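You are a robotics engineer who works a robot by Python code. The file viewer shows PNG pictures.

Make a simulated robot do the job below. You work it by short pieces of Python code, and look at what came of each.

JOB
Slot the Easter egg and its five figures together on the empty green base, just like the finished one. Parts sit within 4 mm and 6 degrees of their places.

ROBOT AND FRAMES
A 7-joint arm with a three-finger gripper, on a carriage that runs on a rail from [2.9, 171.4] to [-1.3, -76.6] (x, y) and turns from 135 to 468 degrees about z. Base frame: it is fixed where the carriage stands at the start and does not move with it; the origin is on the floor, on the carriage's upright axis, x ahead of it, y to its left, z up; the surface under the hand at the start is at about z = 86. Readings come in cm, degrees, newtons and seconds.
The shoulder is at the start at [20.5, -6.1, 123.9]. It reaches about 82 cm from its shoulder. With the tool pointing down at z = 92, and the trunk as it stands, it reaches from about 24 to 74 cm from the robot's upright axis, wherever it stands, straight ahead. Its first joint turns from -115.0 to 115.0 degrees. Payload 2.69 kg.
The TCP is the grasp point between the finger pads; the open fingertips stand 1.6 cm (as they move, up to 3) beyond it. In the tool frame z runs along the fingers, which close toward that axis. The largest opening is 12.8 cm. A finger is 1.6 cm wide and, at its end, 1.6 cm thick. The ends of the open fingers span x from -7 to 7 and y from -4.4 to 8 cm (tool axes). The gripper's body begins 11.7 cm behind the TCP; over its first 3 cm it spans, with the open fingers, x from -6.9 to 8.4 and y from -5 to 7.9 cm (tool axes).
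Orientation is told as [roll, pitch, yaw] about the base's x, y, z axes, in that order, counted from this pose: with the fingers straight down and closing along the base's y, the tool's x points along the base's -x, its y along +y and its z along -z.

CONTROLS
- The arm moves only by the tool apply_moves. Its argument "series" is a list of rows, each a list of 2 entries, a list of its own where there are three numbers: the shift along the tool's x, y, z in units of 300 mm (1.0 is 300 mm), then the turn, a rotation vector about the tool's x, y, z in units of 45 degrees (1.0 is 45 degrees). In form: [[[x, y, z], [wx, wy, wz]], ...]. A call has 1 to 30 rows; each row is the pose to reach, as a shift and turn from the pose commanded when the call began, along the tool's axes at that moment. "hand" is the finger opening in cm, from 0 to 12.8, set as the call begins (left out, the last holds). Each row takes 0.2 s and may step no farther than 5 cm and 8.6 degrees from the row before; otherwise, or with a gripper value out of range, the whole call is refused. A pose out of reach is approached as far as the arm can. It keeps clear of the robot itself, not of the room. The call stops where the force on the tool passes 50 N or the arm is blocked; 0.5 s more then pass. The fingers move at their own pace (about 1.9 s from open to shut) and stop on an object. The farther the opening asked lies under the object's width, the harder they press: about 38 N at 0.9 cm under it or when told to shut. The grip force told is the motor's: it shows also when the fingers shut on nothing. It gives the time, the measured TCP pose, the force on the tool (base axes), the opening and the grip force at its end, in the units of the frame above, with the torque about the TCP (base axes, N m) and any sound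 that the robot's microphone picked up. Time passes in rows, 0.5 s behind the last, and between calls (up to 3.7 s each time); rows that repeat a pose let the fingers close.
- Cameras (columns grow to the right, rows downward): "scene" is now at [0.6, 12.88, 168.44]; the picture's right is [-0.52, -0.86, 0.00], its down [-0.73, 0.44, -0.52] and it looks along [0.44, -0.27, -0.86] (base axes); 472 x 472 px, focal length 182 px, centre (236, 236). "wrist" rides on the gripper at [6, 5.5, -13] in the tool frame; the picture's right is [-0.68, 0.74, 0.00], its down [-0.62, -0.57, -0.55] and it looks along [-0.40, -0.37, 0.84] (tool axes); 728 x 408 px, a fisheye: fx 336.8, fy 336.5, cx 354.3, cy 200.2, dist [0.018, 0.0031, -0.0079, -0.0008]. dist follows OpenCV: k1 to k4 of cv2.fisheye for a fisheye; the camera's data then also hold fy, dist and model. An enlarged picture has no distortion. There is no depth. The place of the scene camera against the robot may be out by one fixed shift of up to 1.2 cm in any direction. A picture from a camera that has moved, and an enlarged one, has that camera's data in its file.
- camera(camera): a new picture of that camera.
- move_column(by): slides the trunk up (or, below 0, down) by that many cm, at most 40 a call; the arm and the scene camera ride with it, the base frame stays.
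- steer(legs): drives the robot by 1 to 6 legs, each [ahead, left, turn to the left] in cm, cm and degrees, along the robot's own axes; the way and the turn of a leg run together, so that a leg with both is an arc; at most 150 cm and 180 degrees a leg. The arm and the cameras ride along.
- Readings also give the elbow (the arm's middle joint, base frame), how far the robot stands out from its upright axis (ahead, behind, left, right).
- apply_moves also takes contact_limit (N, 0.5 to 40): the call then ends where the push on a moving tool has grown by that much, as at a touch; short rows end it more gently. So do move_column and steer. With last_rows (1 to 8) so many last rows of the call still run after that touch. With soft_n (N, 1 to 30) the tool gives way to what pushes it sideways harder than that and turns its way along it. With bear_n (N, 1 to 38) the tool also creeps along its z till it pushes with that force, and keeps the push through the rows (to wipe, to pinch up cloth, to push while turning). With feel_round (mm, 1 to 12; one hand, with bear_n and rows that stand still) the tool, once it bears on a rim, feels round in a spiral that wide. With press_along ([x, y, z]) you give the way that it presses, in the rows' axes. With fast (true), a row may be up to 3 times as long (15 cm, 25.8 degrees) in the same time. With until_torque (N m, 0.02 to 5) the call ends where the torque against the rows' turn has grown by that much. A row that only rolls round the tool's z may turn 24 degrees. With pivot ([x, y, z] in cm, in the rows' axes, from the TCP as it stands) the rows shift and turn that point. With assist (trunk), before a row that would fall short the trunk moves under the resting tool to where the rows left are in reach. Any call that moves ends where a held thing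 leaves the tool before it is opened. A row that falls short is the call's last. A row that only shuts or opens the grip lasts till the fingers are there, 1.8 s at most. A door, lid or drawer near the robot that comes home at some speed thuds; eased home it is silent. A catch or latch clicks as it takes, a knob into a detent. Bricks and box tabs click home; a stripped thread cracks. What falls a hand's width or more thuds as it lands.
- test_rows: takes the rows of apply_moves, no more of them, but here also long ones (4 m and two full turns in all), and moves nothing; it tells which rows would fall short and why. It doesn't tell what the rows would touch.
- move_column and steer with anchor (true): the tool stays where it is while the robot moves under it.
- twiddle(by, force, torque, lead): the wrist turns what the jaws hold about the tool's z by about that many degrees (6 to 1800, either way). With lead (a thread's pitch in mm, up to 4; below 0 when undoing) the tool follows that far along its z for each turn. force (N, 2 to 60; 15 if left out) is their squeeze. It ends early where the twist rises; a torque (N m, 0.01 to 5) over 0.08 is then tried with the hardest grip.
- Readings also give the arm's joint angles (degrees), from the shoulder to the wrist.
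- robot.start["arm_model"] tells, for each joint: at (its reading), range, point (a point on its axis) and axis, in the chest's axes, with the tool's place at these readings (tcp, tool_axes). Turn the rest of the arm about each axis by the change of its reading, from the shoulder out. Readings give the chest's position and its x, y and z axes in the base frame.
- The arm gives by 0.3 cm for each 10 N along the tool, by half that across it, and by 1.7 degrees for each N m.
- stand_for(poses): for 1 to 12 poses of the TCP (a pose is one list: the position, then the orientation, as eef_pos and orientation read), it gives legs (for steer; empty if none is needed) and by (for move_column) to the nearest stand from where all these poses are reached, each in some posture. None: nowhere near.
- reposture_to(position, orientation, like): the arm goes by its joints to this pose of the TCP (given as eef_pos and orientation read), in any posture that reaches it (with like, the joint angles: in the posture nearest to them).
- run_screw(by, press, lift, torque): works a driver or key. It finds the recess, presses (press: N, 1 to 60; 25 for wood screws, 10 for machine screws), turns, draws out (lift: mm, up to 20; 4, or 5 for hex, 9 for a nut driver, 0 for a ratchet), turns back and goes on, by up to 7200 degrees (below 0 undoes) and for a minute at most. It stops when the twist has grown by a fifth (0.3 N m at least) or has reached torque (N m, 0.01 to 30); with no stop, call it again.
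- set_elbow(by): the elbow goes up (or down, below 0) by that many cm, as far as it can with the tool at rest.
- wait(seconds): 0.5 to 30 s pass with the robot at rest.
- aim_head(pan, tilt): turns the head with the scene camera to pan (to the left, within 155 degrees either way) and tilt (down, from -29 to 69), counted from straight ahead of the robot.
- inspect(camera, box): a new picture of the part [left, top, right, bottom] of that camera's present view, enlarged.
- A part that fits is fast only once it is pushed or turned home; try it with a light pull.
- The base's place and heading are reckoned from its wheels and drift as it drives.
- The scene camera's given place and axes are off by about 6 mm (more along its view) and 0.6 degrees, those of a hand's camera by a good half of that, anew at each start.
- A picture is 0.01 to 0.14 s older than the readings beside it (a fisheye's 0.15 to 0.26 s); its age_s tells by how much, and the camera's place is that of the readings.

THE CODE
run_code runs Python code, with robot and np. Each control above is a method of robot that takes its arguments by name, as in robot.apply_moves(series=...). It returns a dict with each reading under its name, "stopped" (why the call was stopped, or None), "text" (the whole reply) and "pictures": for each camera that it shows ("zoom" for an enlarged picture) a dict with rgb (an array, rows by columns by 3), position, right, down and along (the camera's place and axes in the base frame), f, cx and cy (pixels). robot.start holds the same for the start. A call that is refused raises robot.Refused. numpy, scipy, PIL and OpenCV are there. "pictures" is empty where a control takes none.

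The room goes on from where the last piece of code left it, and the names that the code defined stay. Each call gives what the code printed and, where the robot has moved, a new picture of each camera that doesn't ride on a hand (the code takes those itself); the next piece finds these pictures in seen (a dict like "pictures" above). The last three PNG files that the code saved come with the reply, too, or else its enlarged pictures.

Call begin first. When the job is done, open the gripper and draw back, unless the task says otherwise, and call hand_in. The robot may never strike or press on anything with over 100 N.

Request:
begin()

```text
The code runs in /workdir/runs/start0.
t: 0.0
eef_pos: [37.09, -35.6, 111.89]
orientation: [0.0, 0.0, 0.1]
contact_force: [1.0, 0.8, 0.3]
moment: [0.04, 0.0, -0.01]
grip_width: 12.79
gripper_force: 0.0
joint angles: [22.8, 37.7, 20.5, 107.7, -16.3, 60.6, -76.8]
elbow: [27.03, -17.51, 151.53]
trunk travel left (down, up): [-87.6, 11.4]
robot x, y, heading: [0.05, -0.24, -0.1]
stands out: [45.1, 21.8, 192.6, 97.8]
chest position: [-0.02, 0.01, 125.9]
chest axes: [[1.0, 0.0, 0.0], [0.0, 1.0, 0.0], [0.0, 0.0, 1.0]]
head pan, tilt: [-31.2, 58.8]
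at 0 s; pictures: scene
```

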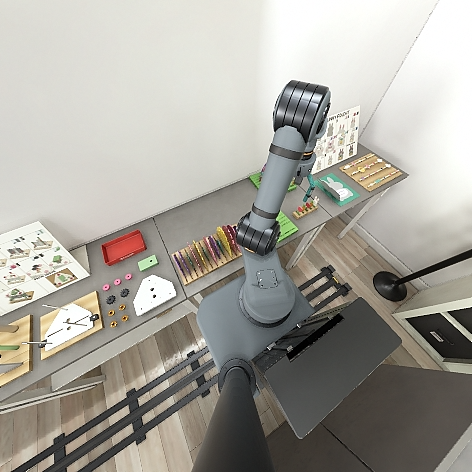

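```python
from PIL import Image
import json
print(robot.start.keys())
print(robot.start['arm_model'])
r=robot.camera(camera='wrist')
print(r['text'])
w=r['pictures']['wrist']
print({k:v for k,v in w.items() if k!='rgb'})
Image.fromarray(w['rgb']).save('w0.png')
r=robot.inspect(camera='scene',box=[230,130,400,300])
z=r['pictures']['zoom']
print({k:v for k,v in z.items() if k!='rgb'}, z['rgb'].shape)
Image.fromarray(z['rgb']).save('z0.png')
```

```text
dict_keys(['stopped', 'text', 't', 'eef_pos', 'orientation', 'contact_force', 'moment', 'grip_width', 'gripper_force', 'joint angles', 'elbow', 'trunk travel left (down, up)', 'robot x, y, heading', 'stands out', 'chest position', 'chest axes', 'head pan, tilt', 'pictures', 'arm_model'])
{'at': [22.81, 37.73, 20.47, 107.7, -16.3, 60.61, -76.83], 'range': [[-112.0, 112.0], [-135.0, 135.0], [-18.0, 155.0], [2.0, 147.0], [-164.0, 164.0], [-164.0, 164.0], [-172.0, 172.0]], 'point': [[6.0, 0.0, -10.0], [20.47, -6.09, -2.0], [20.47, -6.09, 0.0], [27.03, -17.7, 25.68], [30.98, -24.69, 23.83], [37.11, -35.54, 14.03], [37.11, -35.54, 7.03]], 'axis': [[0.0, 0.0, -1.0], [0.0, 0.0, -1.0], [0.8707, 0.4919, 0.0], [0.8707, 0.4919, 0.0], [0.3867, -0.6845, -0.6181], [0.8431, 0.1973, -0.5002], [0.0, -0.0001, -1.0]], 'slides': [False, False, False, False, False, False, False], 'tcp': [37.11, -35.54, -13.97], 'tool_axes': [[-1.0, 0.0, 0.0], [0.0, 1.0, -0.0001], [0.0, -0.0001, -1.0]]}
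taken
{'position': array([ 31.09, -30.09, 124.68]), 'right': array([6.778e-01, 7.353e-01, 3.000e-04]), 'down': array([ 0.6146, -0.5666,  0.5488]), 'along': array([ 0.4038, -0.3718, -0.836 ]), 'f': 336.8, 'cx': 354.3, 'cy': 200.2, 'fy': 336.5, 'dist': array([ 0.018 ,  0.0031, -0.0079, -0.0008]), 'model': 'fisheye', 'age_s': 0.188}
{'position': array([  0.6 ,  12.88, 168.44]), 'right': array([-0.5177, -0.8556,  0.    ]), 'down': array([-0.7321,  0.443 , -0.5174]), 'along': array([ 0.4427, -0.2679, -0.8557]), 'f': 506.0, 'cx': 16.7, 'cy': 294.3, 'age_s': 0.046} (472, 472, 3)
at 0 s; pictures: w0.png, z0.png
```

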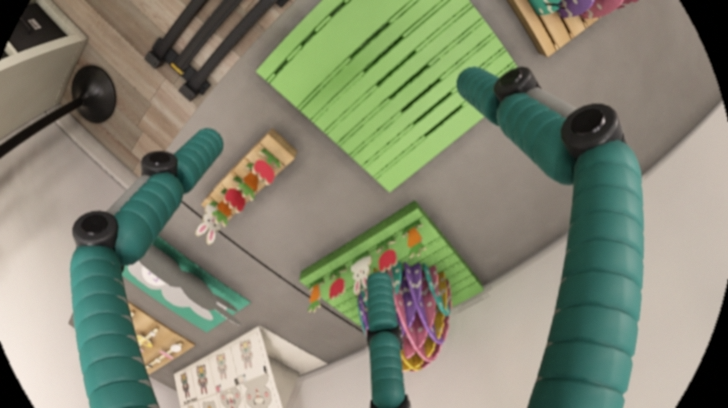

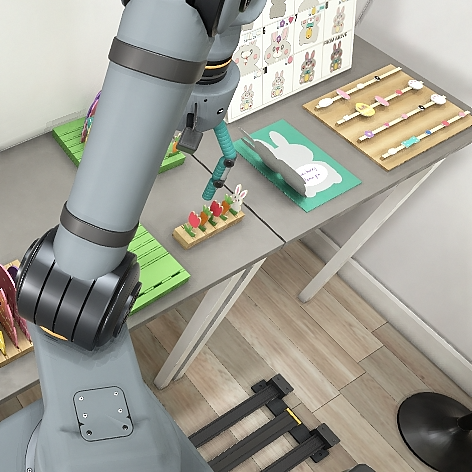

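```python
def zoom(cam,box,name):
    r=robot.inspect(camera=cam,box=box)
    z=r['pictures']['zoom']
    Image.fromarray(z['rgb']).save(name)
    return z
z1=zoom('scene',[165,205,255,295],'z1.png')
z2=zoom('wrist',[280,180,500,400],'z2.png')
z3=zoom('wrist',[170,110,320,260],'z3.png')
print({k:v for k,v in z2.items() if k!='rgb'}, z2['rgb'].shape)
```

```text
{'position': array([ 31.09, -30.09, 124.68]), 'right': array([6.778e-01, 7.353e-01, 3.000e-04]), 'down': array([ 0.6146, -0.5666,  0.5488]), 'along': array([ 0.4038, -0.3718, -0.836 ]), 'f': 928.5, 'cx': 237.8, 'cy': 59.2, 'age_s': 0.188} (728, 728, 3)
at 0 s; pictures: z1.png, z2.png, z3.png
```

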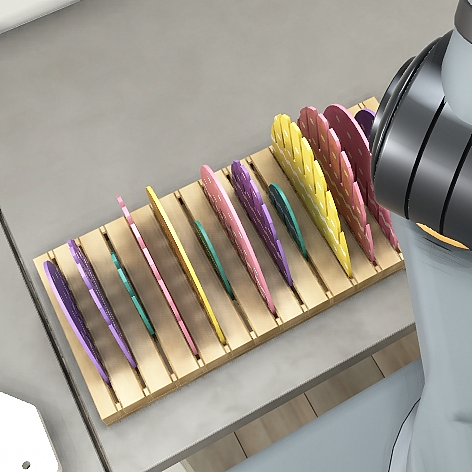

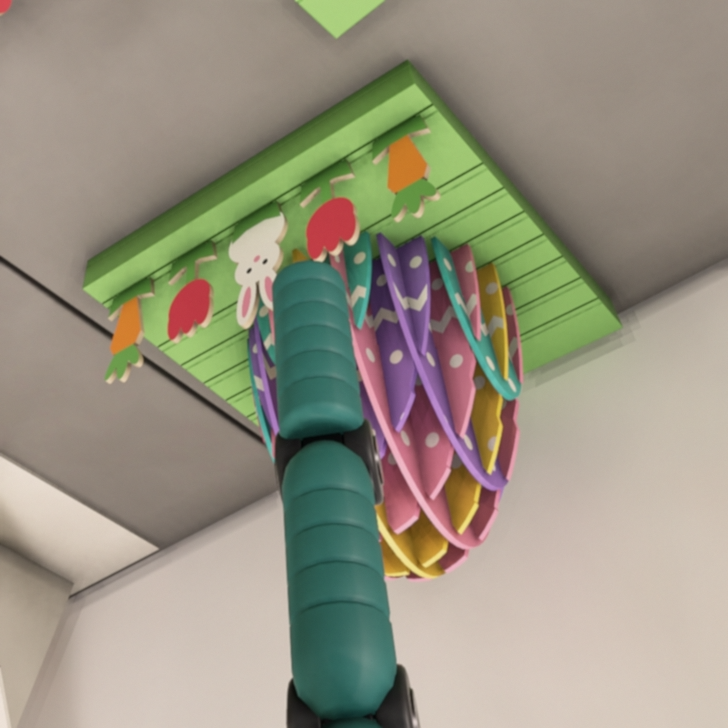

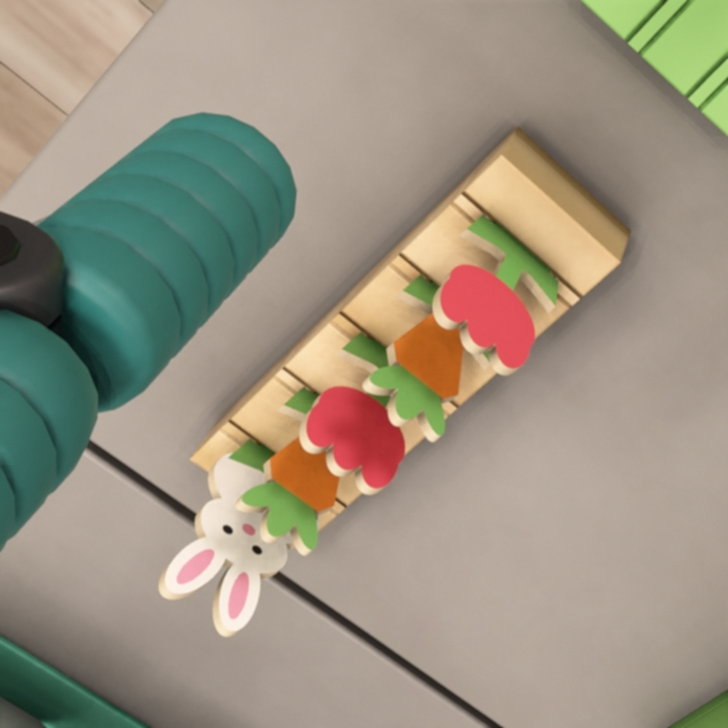

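```python
lib = r'''
import numpy as np, cv2, pickle, os
from PIL import Image, ImageDraw
from scipy.spatial.transform import Rotation as Rot
np.set_printoptions(precision=3,suppress=True,linewidth=150)
R0=np.diag([-1.,1,-1])
def rpy2R(o): return Rot.from_euler('xyz',o,degrees=True).as_matrix()@R0
def R2rpy(R): return Rot.from_matrix(R@R0).as_euler('xyz',degrees=True)
def Rax(ax,deg):
    ax=np.array(ax,float); return Rot.from_rotvec(ax/np.linalg.norm(ax)*np.radians(deg)).as_matrix()
def Rz(d): return Rax([0,0,1],d)
def Ry(d): return Rax([0,1,0],d)
def Rx(d): return Rax([1,0,0],d)
if 'S' not in globals():
    S={'last':robot.start}; PICS={}
def upd(r):
    if 'eef_pos' in r: S['last']=r
    return r
def pose():
    r=S['last']; return np.array(r['eef_pos'],float), rpy2R(r['orientation'])
def brief(r=None):
    r=r or S['last']
    print('t',r.get('t'),'pos',r['eef_pos'],'ori',r['orientation'],'F',r['contact_force'],'M',r['moment'],'w',r['grip_width'],'gf',r['gripper_force'],'stop',r['stopped'])
def rows_for(wps,step=4.0,astep=7.0,p0=None,Rc=None):
    if p0 is None: p0,Rc=pose()
    rows=[]; pa,Ra=p0,Rc
    for (p,R) in wps:
        p=np.array(p,float)
        if R is None: R=Ra
        rv=Rot.from_matrix(Ra.T@R).as_rotvec()
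        n=int(max(1,np.ceil(np.linalg.norm(p-pa)/step),np.ceil(np.degrees(np.linalg.norm(rv))/astep)))
        for i in range(1,n+1):
            pi=pa+(p-pa)*i/n; Ri=Ra@Rot.from_rotvec(rv*i/n).as_matrix()
            rows.append([list(map(float,Rc.T@(pi-p0)/30)),list(map(float,np.degrees(Rot.from_matrix(Rc.T@Ri).as_rotvec())/45))])
        pa,Ra=p,R
    return rows
def go(p,R=None,step=4.0,astep=7.0,hold=0,v=True,**kw):
    p=np.array(p,float)
    if R is None: R=pose()[1]
    for it in range(6):
        rows=rows_for([(p,R)],step,astep)
        last=len(rows)+hold<=30 and np.linalg.norm(rows[-1][1])*45<150
        if not last:
            rows=rows[:min(20,len(rows)-1)]
        else: rows=rows+[rows[-1]]*hold
        r=upd(robot.apply_moves(series=rows,**kw))
        if last or r['stopped']: break
    if v: brief(r)
    return r
def test(p,R):
    rows=rows_for([(p,R)],step=6,astep=12)[:30]
    return robot.test_rows(series=rows)['text']
def hand(w,n=1,v=True):
    r=upd(robot.apply_moves(series=[[[0,0,0],[0,0,0]]]*n,hand=w))
    if v: brief(r)
    return r
def keep(z,name,cam):
    z=dict(z); z['tcp'],z['R']=pose(); z['cam']=cam; z['w']=S['last']['grip_width']; z['name']=name
    PICS[name]=z
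    os.makedirs('pics',exist_ok=True)
    pickle.dump(z,open('pics/'+name+'.pkl','wb'))
    return z
def snap(name,cam='wrist',save=True):
    z=keep(robot.camera(camera=cam)['pictures'][cam],name,cam)
    if save: Image.fromarray(z['rgb']).save(name+'.png')
    return z
def zoom(cam,box,name,save=True):
    z=keep(robot.inspect(camera=cam,box=[int(round(b)) for b in box])['pictures']['zoom'],name,cam)
    z['box']=box
    if save: Image.fromarray(z['rgb']).save(name+'.png')
    return z
def camR(z): return np.array([z['right'],z['down'],z['along']]).T
def proj0(z,P):
    P=np.atleast_2d(P); q=(P-z['position'])@camR(z)
    return projc(z,q)
def projc(z,q):
    if z.get('model')=='fisheye':
        rr=np.hypot(q[:,0],q[:,1])+1e-12; th=np.arctan2(rr,q[:,2]); k=z['dist']
        td=th*(1+k[0]*th**2+k[1]*th**4+k[2]*th**6+k[3]*th**8)
        return np.c_[z['cx']+z['f']*td*q[:,0]/rr, z['cy']+z['fy']*td*q[:,1]/rr]
    return np.c_[z['cx']+z['f']*q[:,0]/q[:,2], z['cy']+z['f']*q[:,1]/q[:,2]]
def rayc(z,uv):
    uv=np.atleast_2d(np.array(uv,float))
    x=(uv[:,0]-z['cx'])/z['f']; y=(uv[:,1]-z['cy'])/z.get('fy',z['f'])
    if z.get('model')=='fisheye':
        td=np.hypot(x,y)+1e-12; th=td.copy(); k=z['dist']
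        for i in range(20): th=td/(1+k[0]*th**2+k[1]*th**4+k[2]*th**6+k[3]*th**8)
        d=np.c_[np.sin(th)*x/td,np.sin(th)*y/td,np.cos(th)]
    else:
        d=np.c_[x,y,np.ones_like(x)]; d/=np.linalg.norm(d,axis=1)[:,None]
    return d
def onplane0(z,uv,h):
    d=rayc(z,uv)@camR(z).T; t=(h-z['position'][2])/d[:,2]
    return z['position']+d*t[:,None]
'''
open('lib.py','w').write(lib)
exec(lib)
w=snap('w0',save=False)
print(onplane0(w,[[257,71],[390,192],[520,65],[415,202],[300,277],[483,289],[272,130],[296,153],[195,210],[548,57]],87))
sc=robot.start['pictures']['scene']
print(onplane0(sc,[[171,254],[185,285],[242,255],[250,177],[298,230]],87))
za=zoom('wrist',[250,0,530,200],'za')
print(za['rgb'].shape, {k:v for k,v in za.items() if k!='rgb'})
```

```text
[[ 28.882 -43.066  87.   ]
 [ 51.535 -42.498  87.   ]
 [ 48.499 -19.514  87.   ]
 [ 55.089 -40.99   87.   ]
 [ 54.284 -63.421  87.   ]
 [ 78.502 -42.863  87.   ]
 [ 35.039 -47.277  87.   ]
 [ 39.21  -47.415  87.   ]
 [ 34.668 -65.251  87.   ]
 [ 49.92  -15.751  87.   ]]
[[ 50.45   20.164  87.   ]
 [ 32.585  20.307  87.   ]
 [ 31.873  -9.491  87.   ]
 [ 76.34  -43.582  87.   ]
 [ 28.823 -42.824  87.   ]]
(728, 728, 3) {'position': array([ 31.09, -30.09, 124.68]), 'right': array([0.678, 0.735, 0.   ]), 'down': array([ 0.615, -0.567,  0.549]), 'along': array([ 0.404, -0.372, -0.836]), 'f': 714.7, 'cx': 258.8, 'cy': 631.4, 'age_s': 0.188, 'tcp': array([ 37.09, -35.6 , 111.89]), 'R': array([[-1.   , -0.002,  0.   ],
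       [-0.002,  1.   ,  0.   ],
       [ 0.   ,  0.   , -1.   ]]), 'cam': 'wrist', 'w': 12.79, 'name': 'za', 'box': [250, 0, 530, 200]}
at 0 s; pictures: za.png
```

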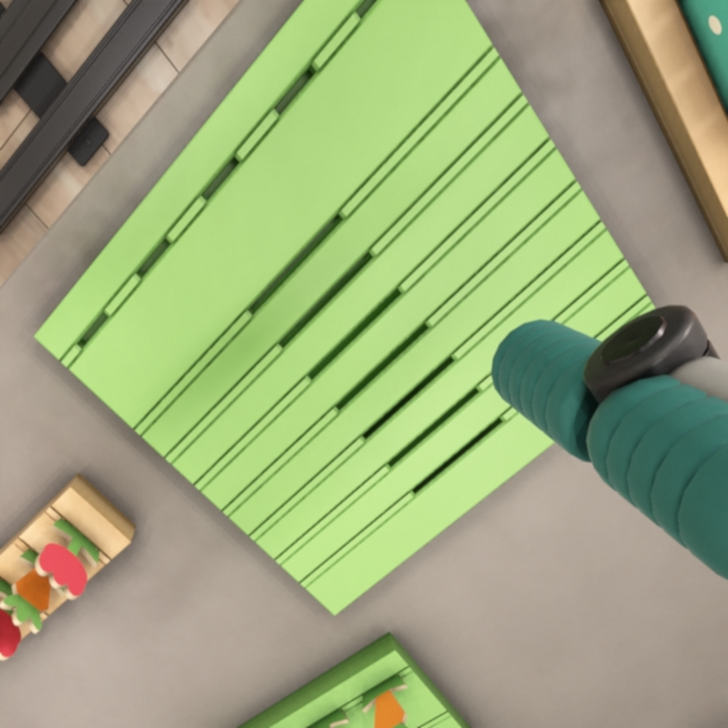

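```python
hand(3.0,n=1); a=snap('g3',save=False); za=zoom('wrist',[280,100,480,300],'g3z',False)
hand(1.0,n=1); b=snap('g1',save=False); zb=zoom('wrist',[280,100,480,300],'g1z',False)
hand(0,n=1); c=snap('g0',save=False); zc=zoom('wrist',[280,100,480,300],'g0z',False)
Image.fromarray(np.vstack([a['rgb'],c['rgb']])).save('o1.png')
Image.fromarray(np.hstack([za['rgb'],zb['rgb'],zc['rgb']])).save('o2.png')
print(S['last']['text'])
```

```text
t 1.6 pos [37.08, -35.61, 111.89] ori [0.0, 0.0, 0.1] F [-0.5, -0.4, 0.3] M [-0.03, 0.03, -0.02] w 3.06 gf 0.4 stop None
t 2.4 pos [37.08, -35.61, 111.89] ori [0.0, 0.0, 0.1] F [0.1, 0.2, 0.3] M [0.0, -0.03, 0.01] w 1.05 gf 0.4 stop None
t 3.0 pos [37.08, -35.61, 111.89] ori [0.0, 0.0, 0.1] F [-0.2, -0.3, -0.1] M [-0.01, 0.01, -0.02] w 0.25 gf 20.9 stop None
t: 3.0
eef_pos: [37.08, -35.61, 111.89]
orientation: [0.0, 0.0, 0.1]
contact_force: [-0.2, -0.3, -0.1]
mean force: [-0.32, 0.05, 0.16]
moment: [-0.01, 0.01, -0.02]
grip_width: 0.25
gripper_force: 20.9
joint angles: [22.8, 37.7, 20.5, 107.7, -16.3, 60.6, -76.8]
elbow: [27.03, -17.51, 151.53]
joints allow a turn about the tool's z of: [260.0, -100.0]
trunk travel left (down, up): [-87.6, 11.4]
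robot x, y, heading: [0.05, -0.24, -0.1]
stands out: [44.1, 21.8, 192.6, 97.8]
chest position: [-0.02, 0.01, 125.9]
chest axes: [[1.0, 0.0, 0.0], [0.0, 1.0, 0.0], [0.0, 0.0, 1.0]]
head pan, tilt: [-31.2, 58.8]
at 3 s; pictures: scene, o1.png
```

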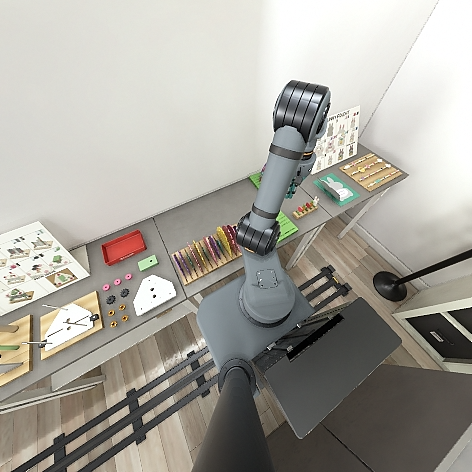

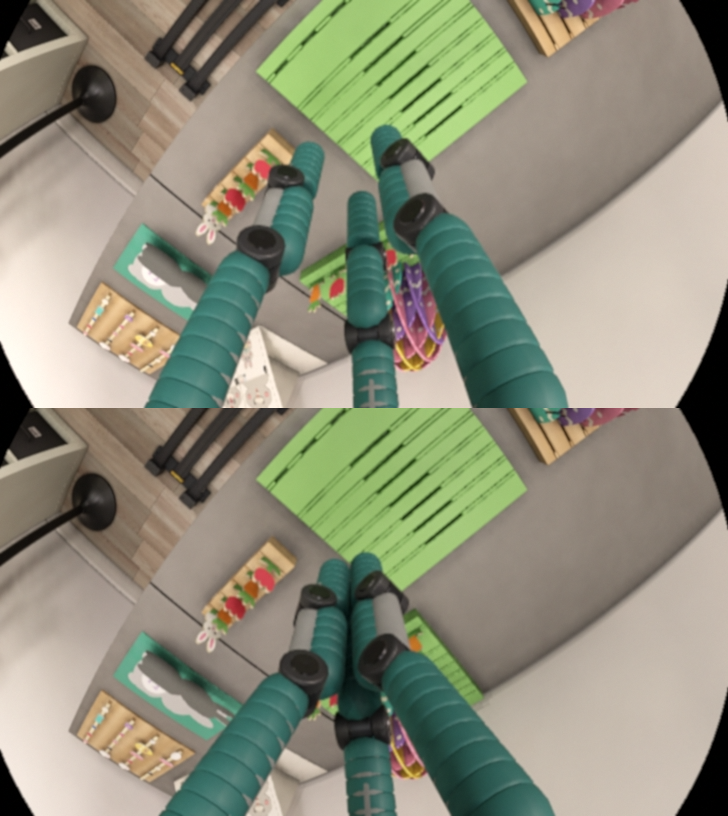

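View /workdir/runs/start0/o2.png

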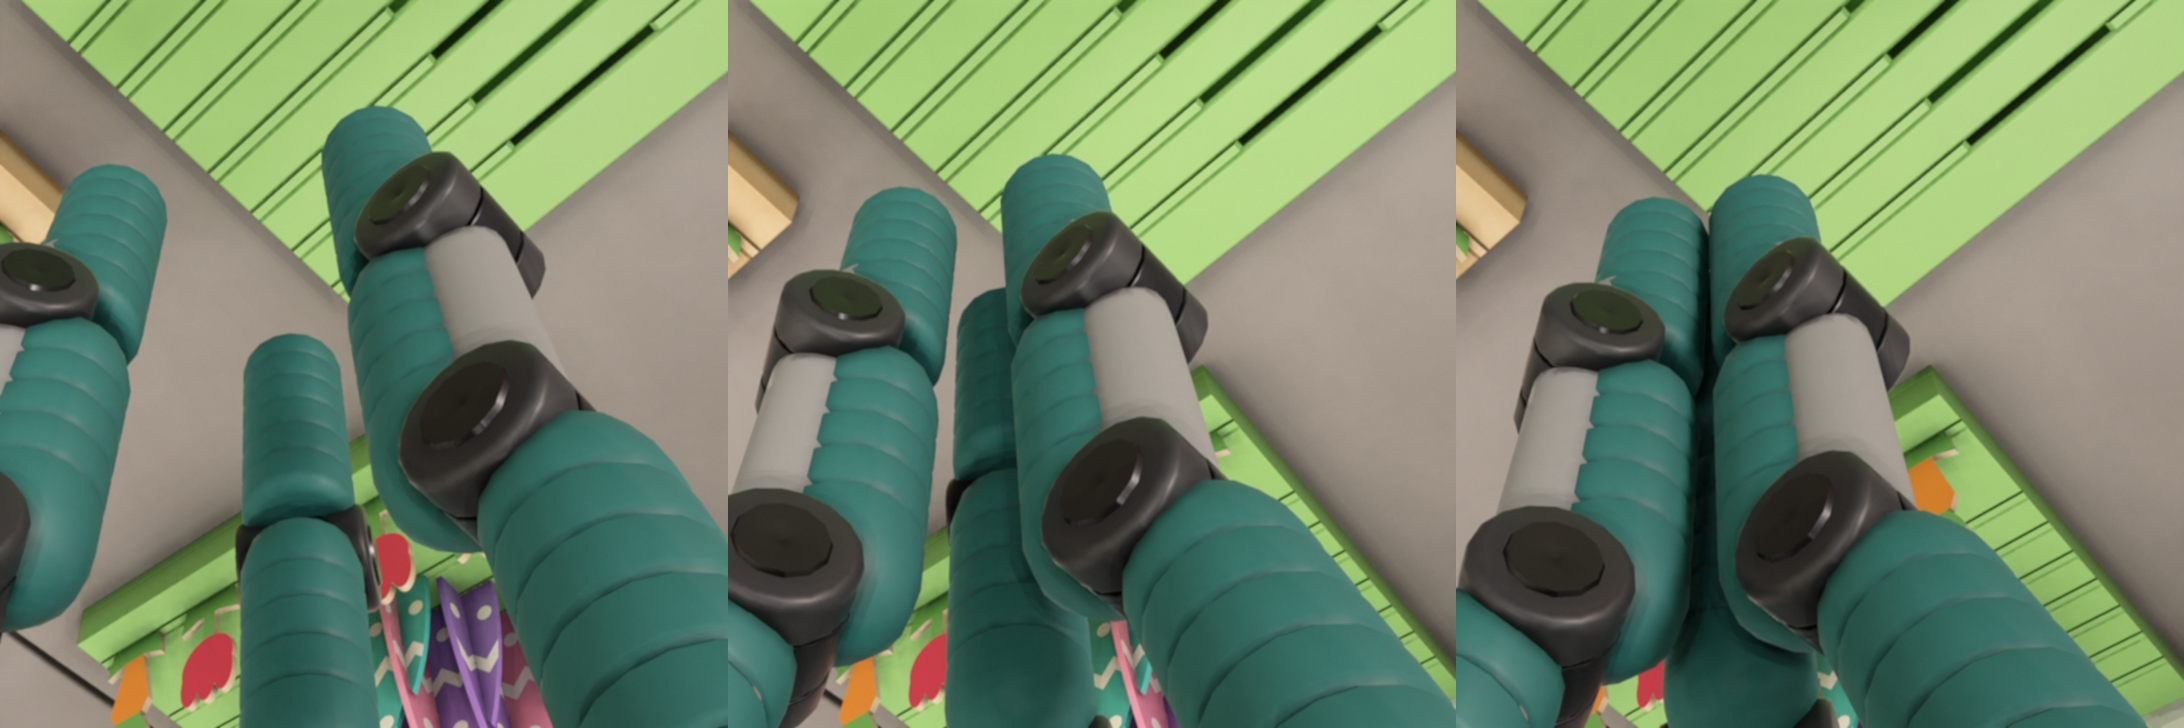

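```python
hand(12.8,v=False)
R=rpy2R([0,0,0])
go([37,-35.6,118],R)
print(test([37,0,118],R))
go([37,0,118],R)
print(S['last']['joint angles'],S['last']['elbow'])
a=snap('s1')
```

```text
t 5.6 pos [36.94, -35.41, 118.04] ori [-0.1, 0.0, 0.1] F [0.5, 0.4, -0.1] M [0.01, 0.0, 0.01] w 12.79 gf 0.1 stop None
every row is in reach
t 8.5 pos [37.25, -0.24, 118.2] ori [0.0, 0.0, 0.1] F [-0.5, -0.7, 0.0] M [0.0, -0.03, 0.02] w 12.79 gf 0.0 stop None
[-30.9, 55.9, -11.7, 131.9, -19.4, 70.3, -44.3] [17.09, 8.96, 154.81]
at 8 s; pictures: scene, s1.png
```

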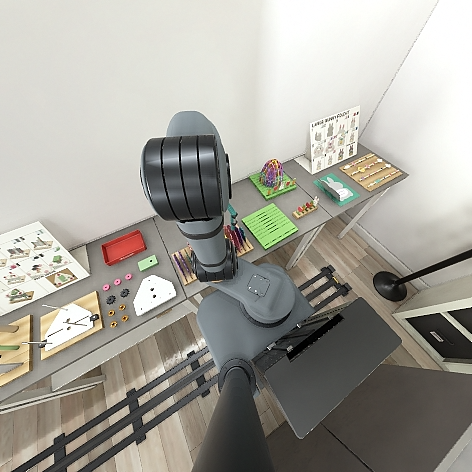

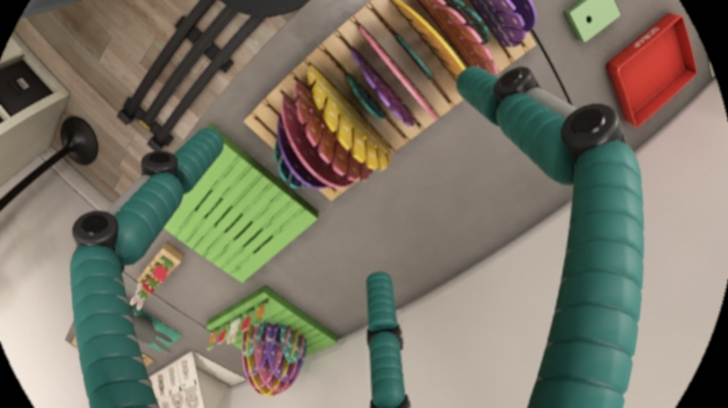

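```python
zoom('scene',[235,145,315,225],'sc1')
zoom('wrist',[230,0,550,210],'s1a')
zoom('wrist',[200,280,345,408],'s1b')
```

```text
at 8 s; pictures: sc1.png, s1a.png, s1b.png
```

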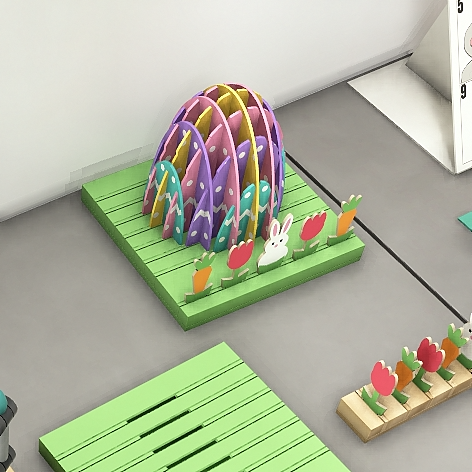

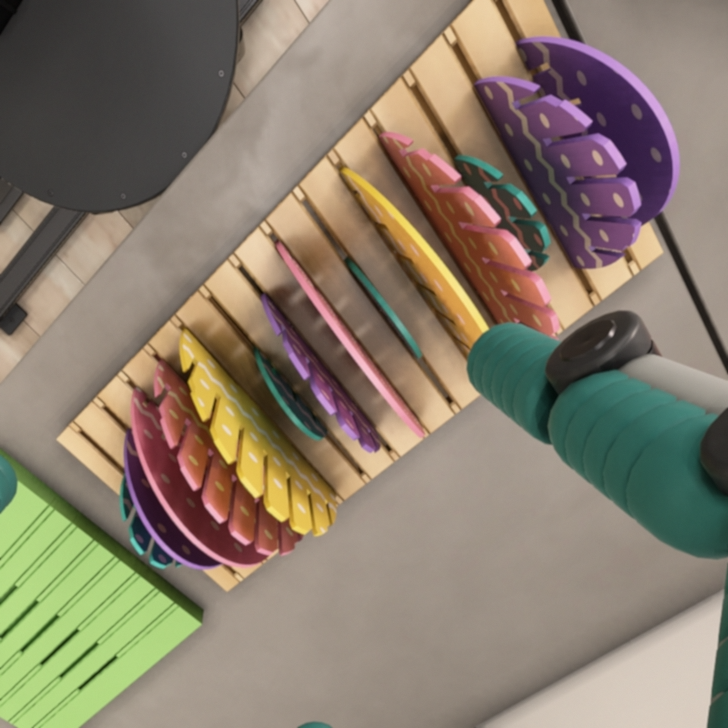

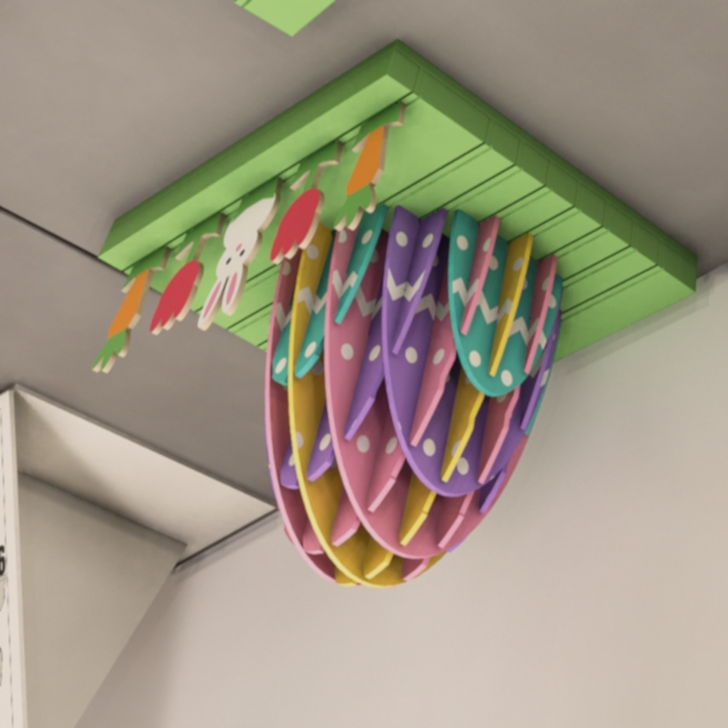

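```python
add=r'''
def box_for(z,P,m=8):
    uv=proj0(z,np.array(P,float)); lo=uv.min(0)-m; hi=uv.max(0)+m
    return [max(0,lo[0]),max(0,lo[1]),min(728,hi[0]),min(408,hi[1])]
def mosaic(ims,name,cols=2,scale=1.0):
    ims=[i['rgb'] if isinstance(i,dict) else i for i in ims]
    h=max(i.shape[0] for i in ims); w=max(i.shape[1] for i in ims)
    rows=(len(ims)+cols-1)//cols
    M=np.zeros((rows*h,cols*w,3),np.uint8)
    for k,i in enumerate(ims): M[k//cols*h:k//cols*h+i.shape[0],k%cols*w:k%cols*w+i.shape[1]]=i
    if scale!=1: M=cv2.resize(M,None,fx=scale,fy=scale,interpolation=cv2.INTER_AREA)
    Image.fromarray(M).save(name+'.png')
CAMT=np.array([6,5.5,-13.]); CAMA=np.array([-0.4,-0.37,0.84])
'''
open('lib.py','a').write(add); exec(add)
BC=[[28.9,-43,88],[51.5,-42.5,88],[51,-19,88],[28.4,-19.5,88]]
ims=[]
for k,(p,o) in enumerate([([36,-26,113],[0,0,0]),([40,-30,112],[0,0,45]),([39,-33,112],[0,0,90])]):
    go(p,rpy2R(o),hold=2)
    print(S['last']['joint angles'],S['last']['chest position'])
    a=snap(f'c{k}',save=False); z=zoom('wrist',box_for(a,BC),f'c{k}z',False); ims+=[z]
mosaic(ims,'o1',3)
```

```text
t 10.7 pos [35.9, -25.92, 112.73] ori [0.2, 0.0, -0.4] F [0.2, -0.6, 0.0] M [0.02, -0.01, -0.01] w 12.79 gf 0.2 stop None
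[0.0, 61.4, 12.3, 118.3, -15.4, 57.8, -76.4] [-0.04, -0.12, 125.87]
t 12.5 pos [39.91, -29.91, 112.13] ori [-0.1, 0.0, 45.1] F [0.9, 0.1, -0.1] M [-0.03, 0.01, 0.02] w 12.79 gf 0.0 stop None
[5.6, 51.5, 20.1, 107.9, -16.5, 60.7, -118.4] [-0.05, -0.08, 125.92]
t 15.0 pos [38.91, -33.0, 111.98] ori [0.2, 0.0, 89.9] F [0.4, -0.1, -0.2] M [-0.03, 0.01, -0.01] w 12.79 gf 0.1 stop None
[15.6, 42.4, 20.7, 107.1, -16.7, 61.2, -164.2] [-0.03, 0.06, 126.0]
at 15 s; pictures: scene
```

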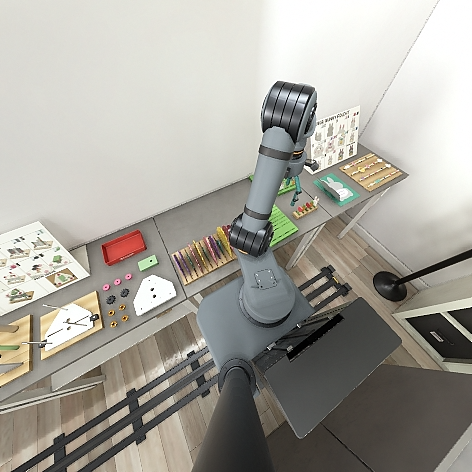

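View /workdir/runs/start0/o1.png

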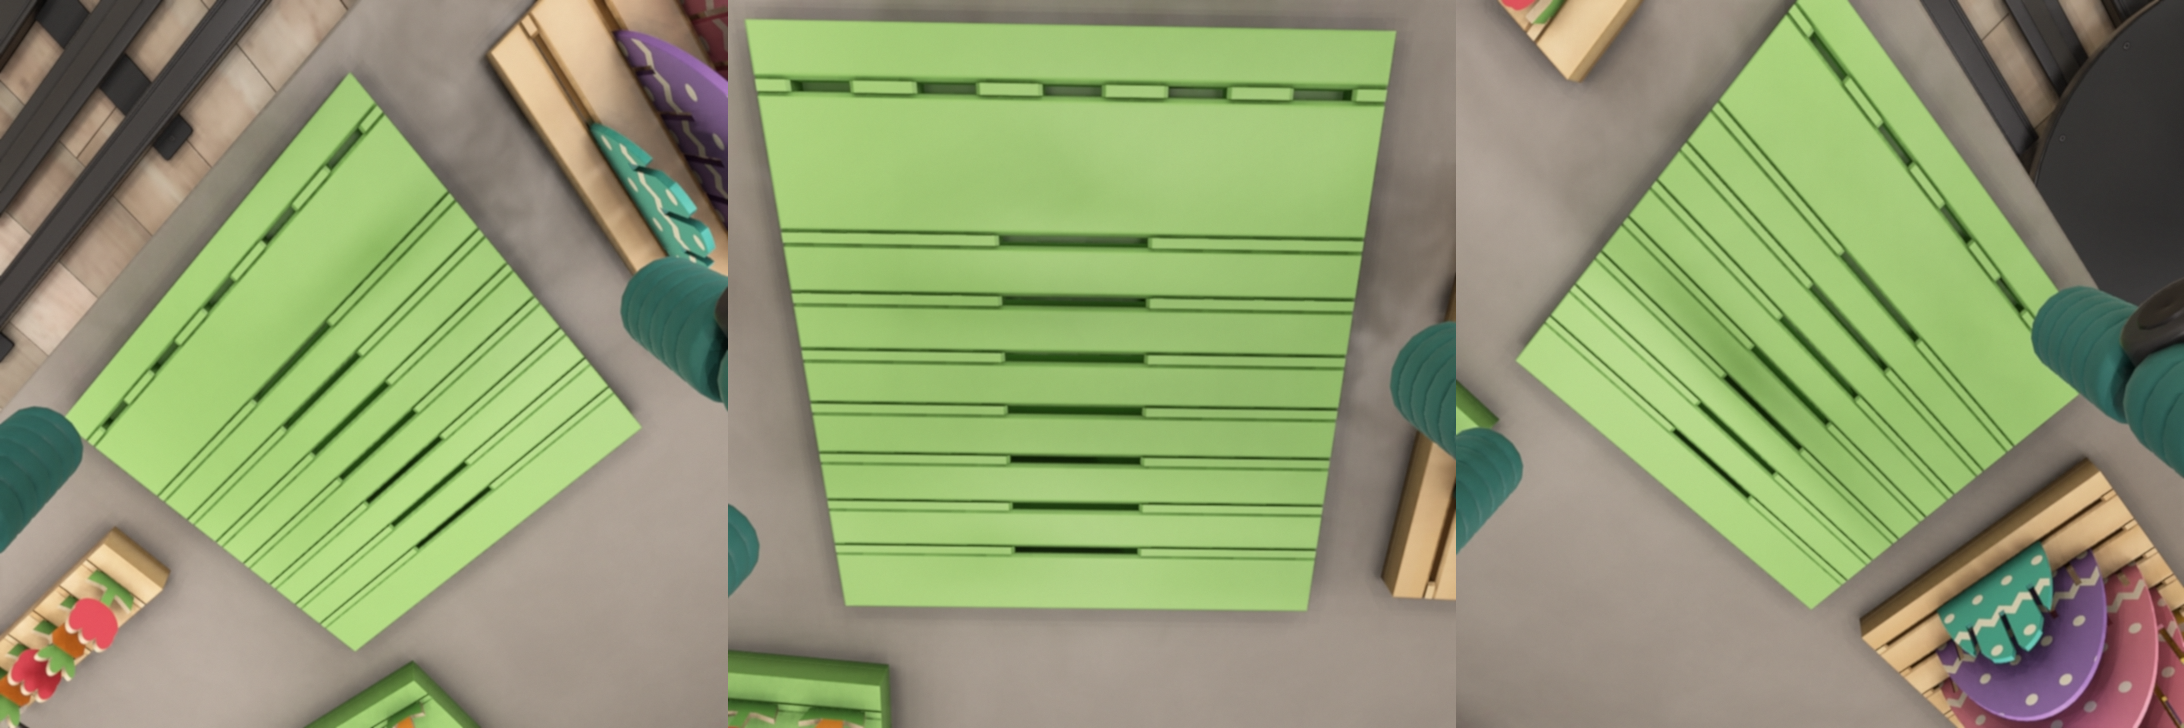

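```python
def raw(d,rot=(0,0,0),n=1,**kw):
    p,R=pose()
    r=upd(robot.apply_moves(series=[[list(map(float,R.T@np.array(d,float)/30)),list(map(float,R.T@np.array(rot,float)/45))]]*n,**kw))
    return r
for d in [(0,0,0),(0,0,0),(0.1,0,0),(0.1,0,0),(0.1,0,0),(-0.1,0,0),(-0.1,0,0),(-0.1,0,0),(0,0.1,0),(0,0.1,0),(0,-0.1,0),(0,-0.1,0),(0,0,2),(0,0,-2),(0,0,2),(0,0,-2),(0,0,0)]:
    r=raw(d); c=robot.camera(camera='wrist')['pictures']['wrist']
    print(d,r['eef_pos'],r['orientation'],r['chest position'],c['position'],r['robot x, y, heading'],r['t'])
r=upd(robot.wait(seconds=2)); brief()
```

```text
(0, 0, 0) [38.91, -33.01, 111.98] [0.2, 0.0, 89.9] [-0.03, 0.06, 126.0] [ 33.59 -39.23 124.78] [0.05, -0.24, -0.1] 15.3
(0, 0, 0) [38.91, -33.01, 111.98] [0.2, 0.0, 89.9] [-0.03, 0.06, 126.0] [ 33.58 -39.23 124.78] [0.05, -0.24, -0.1] 15.6
(0.1, 0, 0) [39.14, -33.04, 112.02] [0.3, 0.0, 89.9] [-0.03, 0.06, 126.0] [ 33.7  -39.08 124.91] [0.05, -0.24, -0.1] 16.1
(0.1, 0, 0) [39.15, -33.16, 112.01] [0.2, 0.0, 89.9] [-0.03, 0.06, 126.0] [ 33.72 -39.13 124.89] [0.05, -0.24, -0.1] 16.6
(0.1, 0, 0) [39.26, -33.07, 112.01] [0.3, 0.0, 89.9] [-0.02, 0.05, 126.0] [ 33.89 -39.16 124.7 ] [0.05, -0.24, -0.1] 17.2
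(-0.1, 0, 0) [39.31, -32.98, 111.97] [0.2, 0.0, 89.9] [-0.04, 0.06, 126.0] [ 33.78 -39.16 124.73] [0.05, -0.24, -0.1] 17.5
(-0.1, 0, 0) [39.13, -33.01, 111.88] [0.2, 0.0, 89.9] [-0.03, 0.06, 126.0] [ 33.67 -39.1  124.71] [0.05, -0.24, -0.1] 18.0
(-0.1, 0, 0) [39.0, -32.99, 112.14] [0.2, 0.0, 89.9] [-0.05, 0.06, 126.0] [ 33.57 -39.2  124.9 ] [0.05, -0.24, -0.1] 18.6
(0, 0.1, 0) [39.01, -32.89, 111.97] [0.2, 0.0, 89.9] [-0.03, 0.06, 126.0] [ 33.6  -39.12 124.78] [0.05, -0.24, -0.1] 19.1
(0, 0.1, 0) [39.11, -32.64, 111.97] [0.2, 0.0, 89.9] [-0.03, 0.06, 126.0] [ 33.53 -38.88 124.82] [0.05, -0.24, -0.1] 19.6
(0, -0.1, 0) [38.95, -32.84, 112.01] [0.3, 0.0, 89.9] [-0.03, 0.06, 126.0] [ 33.65 -39.1  124.88] [0.05, -0.24, -0.1] 20.1
(0, -0.1, 0) [38.99, -33.02, 112.03] [0.2, 0.0, 89.9] [-0.03, 0.06, 126.0] [ 33.56 -39.06 124.88] [0.05, -0.24, -0.1] 20.5
(0, 0, 2) [38.99, -32.91, 114.06] [0.2, 0.1, 89.9] [-0.05, 0.07, 126.0] [ 33.53 -39.02 126.77] [0.05, -0.24, -0.1] 21.2
(0, 0, -2) [38.97, -32.83, 112.0] [0.2, 0.0, 89.9] [-0.06, 0.08, 126.0] [ 33.51 -38.92 124.96] [0.05, -0.24, -0.1] 21.9
(0, 0, 2) [39.06, -32.7, 114.04] [0.2, 0.1, 89.9] [-0.06, 0.1, 126.0] [ 33.5  -38.79 126.91] [0.05, -0.24, -0.1] 22.5
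(0, 0, -2) [39.01, -32.97, 111.91] [0.3, 0.0, 89.9] [-0.02, 0.04, 126.0] [ 33.55 -39.12 124.88] [0.05, -0.24, -0.1] 23.2
(0, 0, 0) [39.02, -32.95, 111.92] [0.2, 0.0, 89.9] [-0.01, 0.05, 126.0] [ 33.55 -39.09 124.9 ] [0.05, -0.24, -0.1] 23.5
t 25.5 pos [39.01, -32.94, 111.94] ori [0.2, 0.0, 89.9] F [0.3, -0.1, -1.0] M [-0.01, 0.03, 0.02] w 12.79 gf 0.0 stop None
at 25 s; pictures: scene
```

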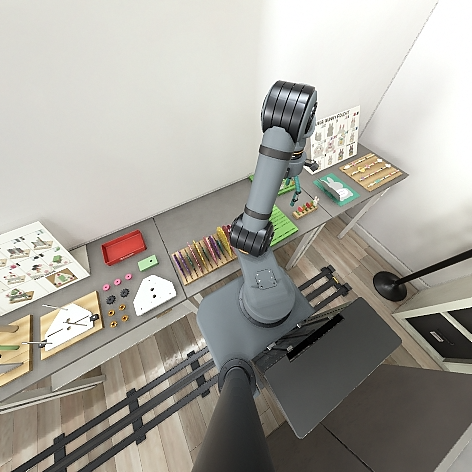

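```python
add=r'''
def cmd(): return S['cp'].copy(),S['cR'].copy()
def sync():
    S['cp'],S['cR']=pose()
def run_rows(wps,step=4.0,astep=7.0,hold=0,**kw):
    p0,Rc=cmd()
    rows=rows_for(wps,step,astep,p0,Rc); rows=rows+[rows[-1]]*hold
    assert len(rows)<=30,len(rows)
    r=upd(robot.apply_moves(series=rows,**kw))
    S['cp']=p0+Rc@np.array(rows[-1][0])*30
    S['cR']=Rc@Rot.from_rotvec(np.radians(np.array(rows[-1][1])*45)).as_matrix()
    pm,Rm=pose()
    S['err']=pm-S['cp']
    if r['stopped'] or 'short' in r['text']:
        print('NOTE:',r['stopped'],'|',[l for l in r['text'].split('\n') if 'short' in l]); sync()
    return r
def go(p,R=None,step=4.0,astep=7.0,hold=0,v=True,**kw):
    p=np.array(p,float)
    p0,Rc=cmd()
    if R is None: R=Rc
    rv=Rot.from_matrix(Rc.T@R).as_rotvec()
    n=max(np.linalg.norm(p-p0)/step,np.degrees(np.linalg.norm(rv))/astep)
    m=int(np.ceil((n+1e-6)/(28-hold)))
    for i in range(1,m+1):
        r=run_rows([(p0+(p-p0)*i/m,Rc@Rot.from_rotvec(rv*i/m).as_matrix())],step,astep,hold if i==m else 0,**kw)
        if r['stopped']: break
    if v: brief(r)
    return r
def rel(d,**kw):
    return go(cmd()[0]+np.array(d,float),**kw)
'''
open('lib.py','a').write(add); exec(add)
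S['cp']=np.array([39.0,-32.97,111.98]); S['cR']=rpy2R([0.2,0,89.9])
go([40,-31,102],rpy2R([0,0,45]),hold=2)
a=snap('c3')
z1=zoom('wrist',box_for(a,[[38,-34,88],[43,-28,88],[38,-28,88],[43,-34,88]]),'c3a')
z2=zoom('wrist',box_for(a,[[42,-36,88],[50,-26,88],[42,-26,88],[50,-36,88]]),'c3b')
```

```text
t 27.4 pos [39.97, -31.08, 102.05] ori [0.1, 0.0, 45.1] F [-0.5, -0.6, 0.6] M [0.0, 0.03, 0.03] w 12.79 gf 0.1 stop None
at 27 s; pictures: scene, c3.png, c3a.png, c3b.png
```

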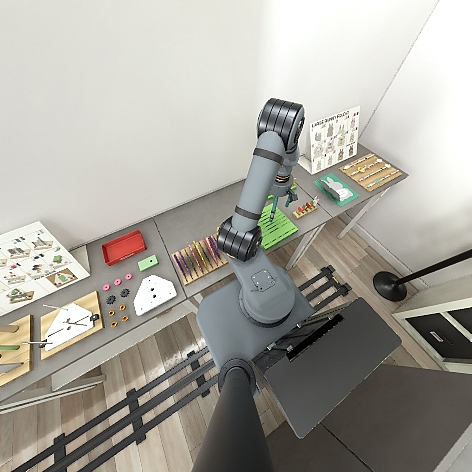

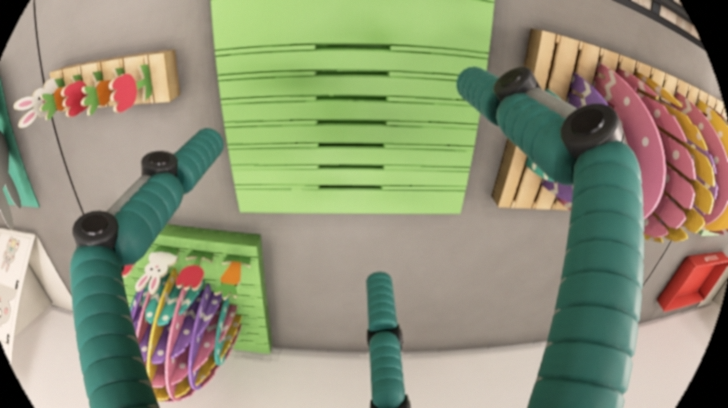

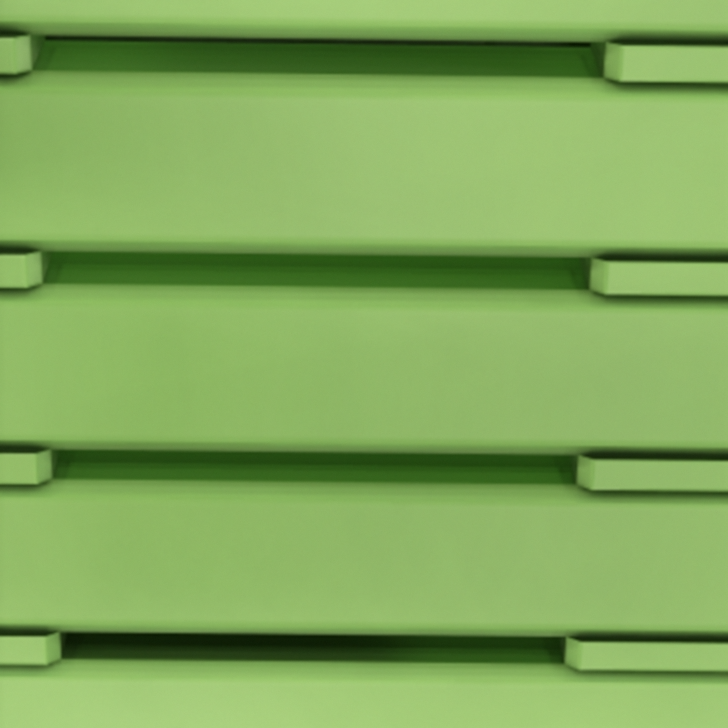

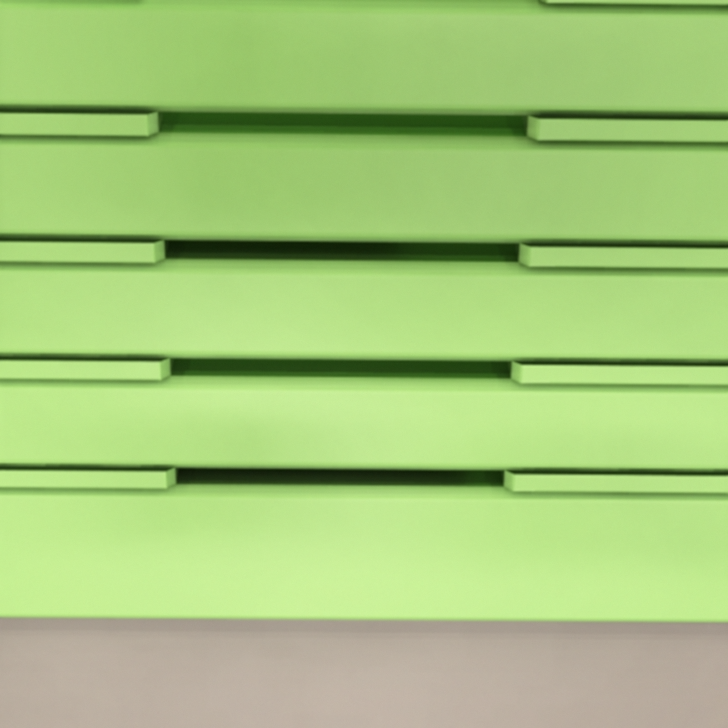

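```python
go([40,-31,113],rpy2R([0,0,45]))
def look_pose(campos,R):
    return np.array(campos,float)-R@CAMT
views=[]
def aimR(yaw,tilt):
    # tilt the tool so that the camera looks more straight down
    R=rpy2R([0,0,yaw]); a=R@CAMA; ax=np.cross(a,[0,0,-1.])
    return Rax(ax,tilt)@R
ims=[]
for k,(yaw,tilt,cp) in enumerate([(45,25,[38,-31,128]),(0,25,[38,-29,128]),(-45,25,[40,-28,128]),(-45,5,[40,-21,126]),(-90,10,[46,-24,126]),(-90,30,[42,-29,128]),(-135,25,[44,-31,128]),(-135,5,[49,-31,126]),(-180,10,[47,-37,126])]):
    R=aimR(yaw,tilt); p=look_pose(cp,R)
    r=go(p,R,hold=2)
    print(S['err'],S['last']['joint angles'])
    a=snap(f'd{k}',save=False); z=zoom('wrist',box_for(a,BC),f'd{k}z',False); ims+=[z]
mosaic(ims,'o1',3,0.5)
```

```text
t 28.5 pos [40.12, -31.03, 113.1] ori [-0.1, 0.1, 45.2] F [1.1, 0.5, -0.4] M [-0.02, 0.03, 0.01] w 12.79 gf 0.1 stop None
t 30.2 pos [39.94, -31.02, 112.78] ori [17.3, 18.1, 47.9] F [-1.3, 0.0, -0.4] M [-0.02, 0.0, -0.01] w 12.79 gf 0.0 stop None
[ 0.06  -0.13   0.002] [9.2, 33.7, 35.3, 86.3, -45.2, 91.9, -108.3]
t 32.1 pos [39.48, -30.29, 112.92] ori [17.3, 18.0, 2.7] F [-0.1, 0.1, 0.3] M [-0.01, -0.03, 0.02] w 12.79 gf 0.1 stop None
[ 0.073 -0.039  0.142] [14.8, 37.0, 40.2, 76.9, -37.4, 106.0, -84.4]
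t 34.2 pos [40.07, -29.97, 112.84] ori [17.7, 18.0, -42.3] F [-0.6, -0.5, 0.5] M [0.0, 0.0, 0.0] w 12.79 gf 0.1 stop None
[-0.04  -0.09   0.062] [9.4, 54.7, 40.5, 76.7, -22.7, 103.9, -54.4]
t 35.7 pos [40.31, -28.15, 112.35] ori [3.5, 3.5, -44.6] F [0.2, 0.0, 0.0] M [-0.06, 0.0, 0.0] w 12.79 gf 0.0 stop None
[ 0.002 -0.181  0.01 ] [-12.1, 72.8, 29.3, 92.3, -17.9, 73.9, -38.0]
t 37.6 pos [42.26, -28.43, 111.74] ori [7.0, 7.3, -89.3] F [0.7, 0.7, -1.2] M [0.01, 0.01, 0.01] w 12.79 gf 0.0 stop None
[ 0.143 -0.178 -0.044] [-13.1, 76.8, 31.5, 90.6, -9.5, 72.7, 0.5]
t 39.1 pos [41.63, -29.62, 112.7] ori [21.7, 21.6, -85.7] F [-0.5, 0.5, 0.4] M [0.01, 0.04, 0.0] w 12.79 gf 0.1 stop None
[-0.024 -0.192  0.028] [0.4, 74.9, 36.4, 87.9, -0.2, 89.0, -22.9]
t 41.0 pos [42.23, -31.16, 112.83] ori [17.8, 18.2, -132.1] F [0.7, -0.4, -0.4] M [-0.01, 0.01, 0.0] w 12.79 gf 0.1 stop None
[ 0.11  -0.05   0.052] [-14.7, 90.4, 26.8, 101.0, 16.2, 60.1, 22.7]
t 42.4 pos [42.18, -31.33, 112.29] ori [3.7, 4.0, -135.1] F [-0.6, 0.0, 1.0] M [-0.03, 0.03, -0.03] w 12.79 gf 0.2 stop None
[ 0.149 -0.022 -0.05 ] [-11.3, 73.8, 29.2, 91.2, -12.7, 67.4, 51.2]
t 44.7 pos [42.74, -33.15, 111.74] ori [6.8, 7.4, -179.4] F [-0.1, -0.8, 0.1] M [-0.05, 0.01, 0.01] w 12.79 gf 0.0 stop None
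[-0.008 -0.033 -0.044] [-17.6, 79.9, 30.2, 91.7, -10.7, 57.0, 99.7]
at 45 s; pictures: scene, o1.png
```

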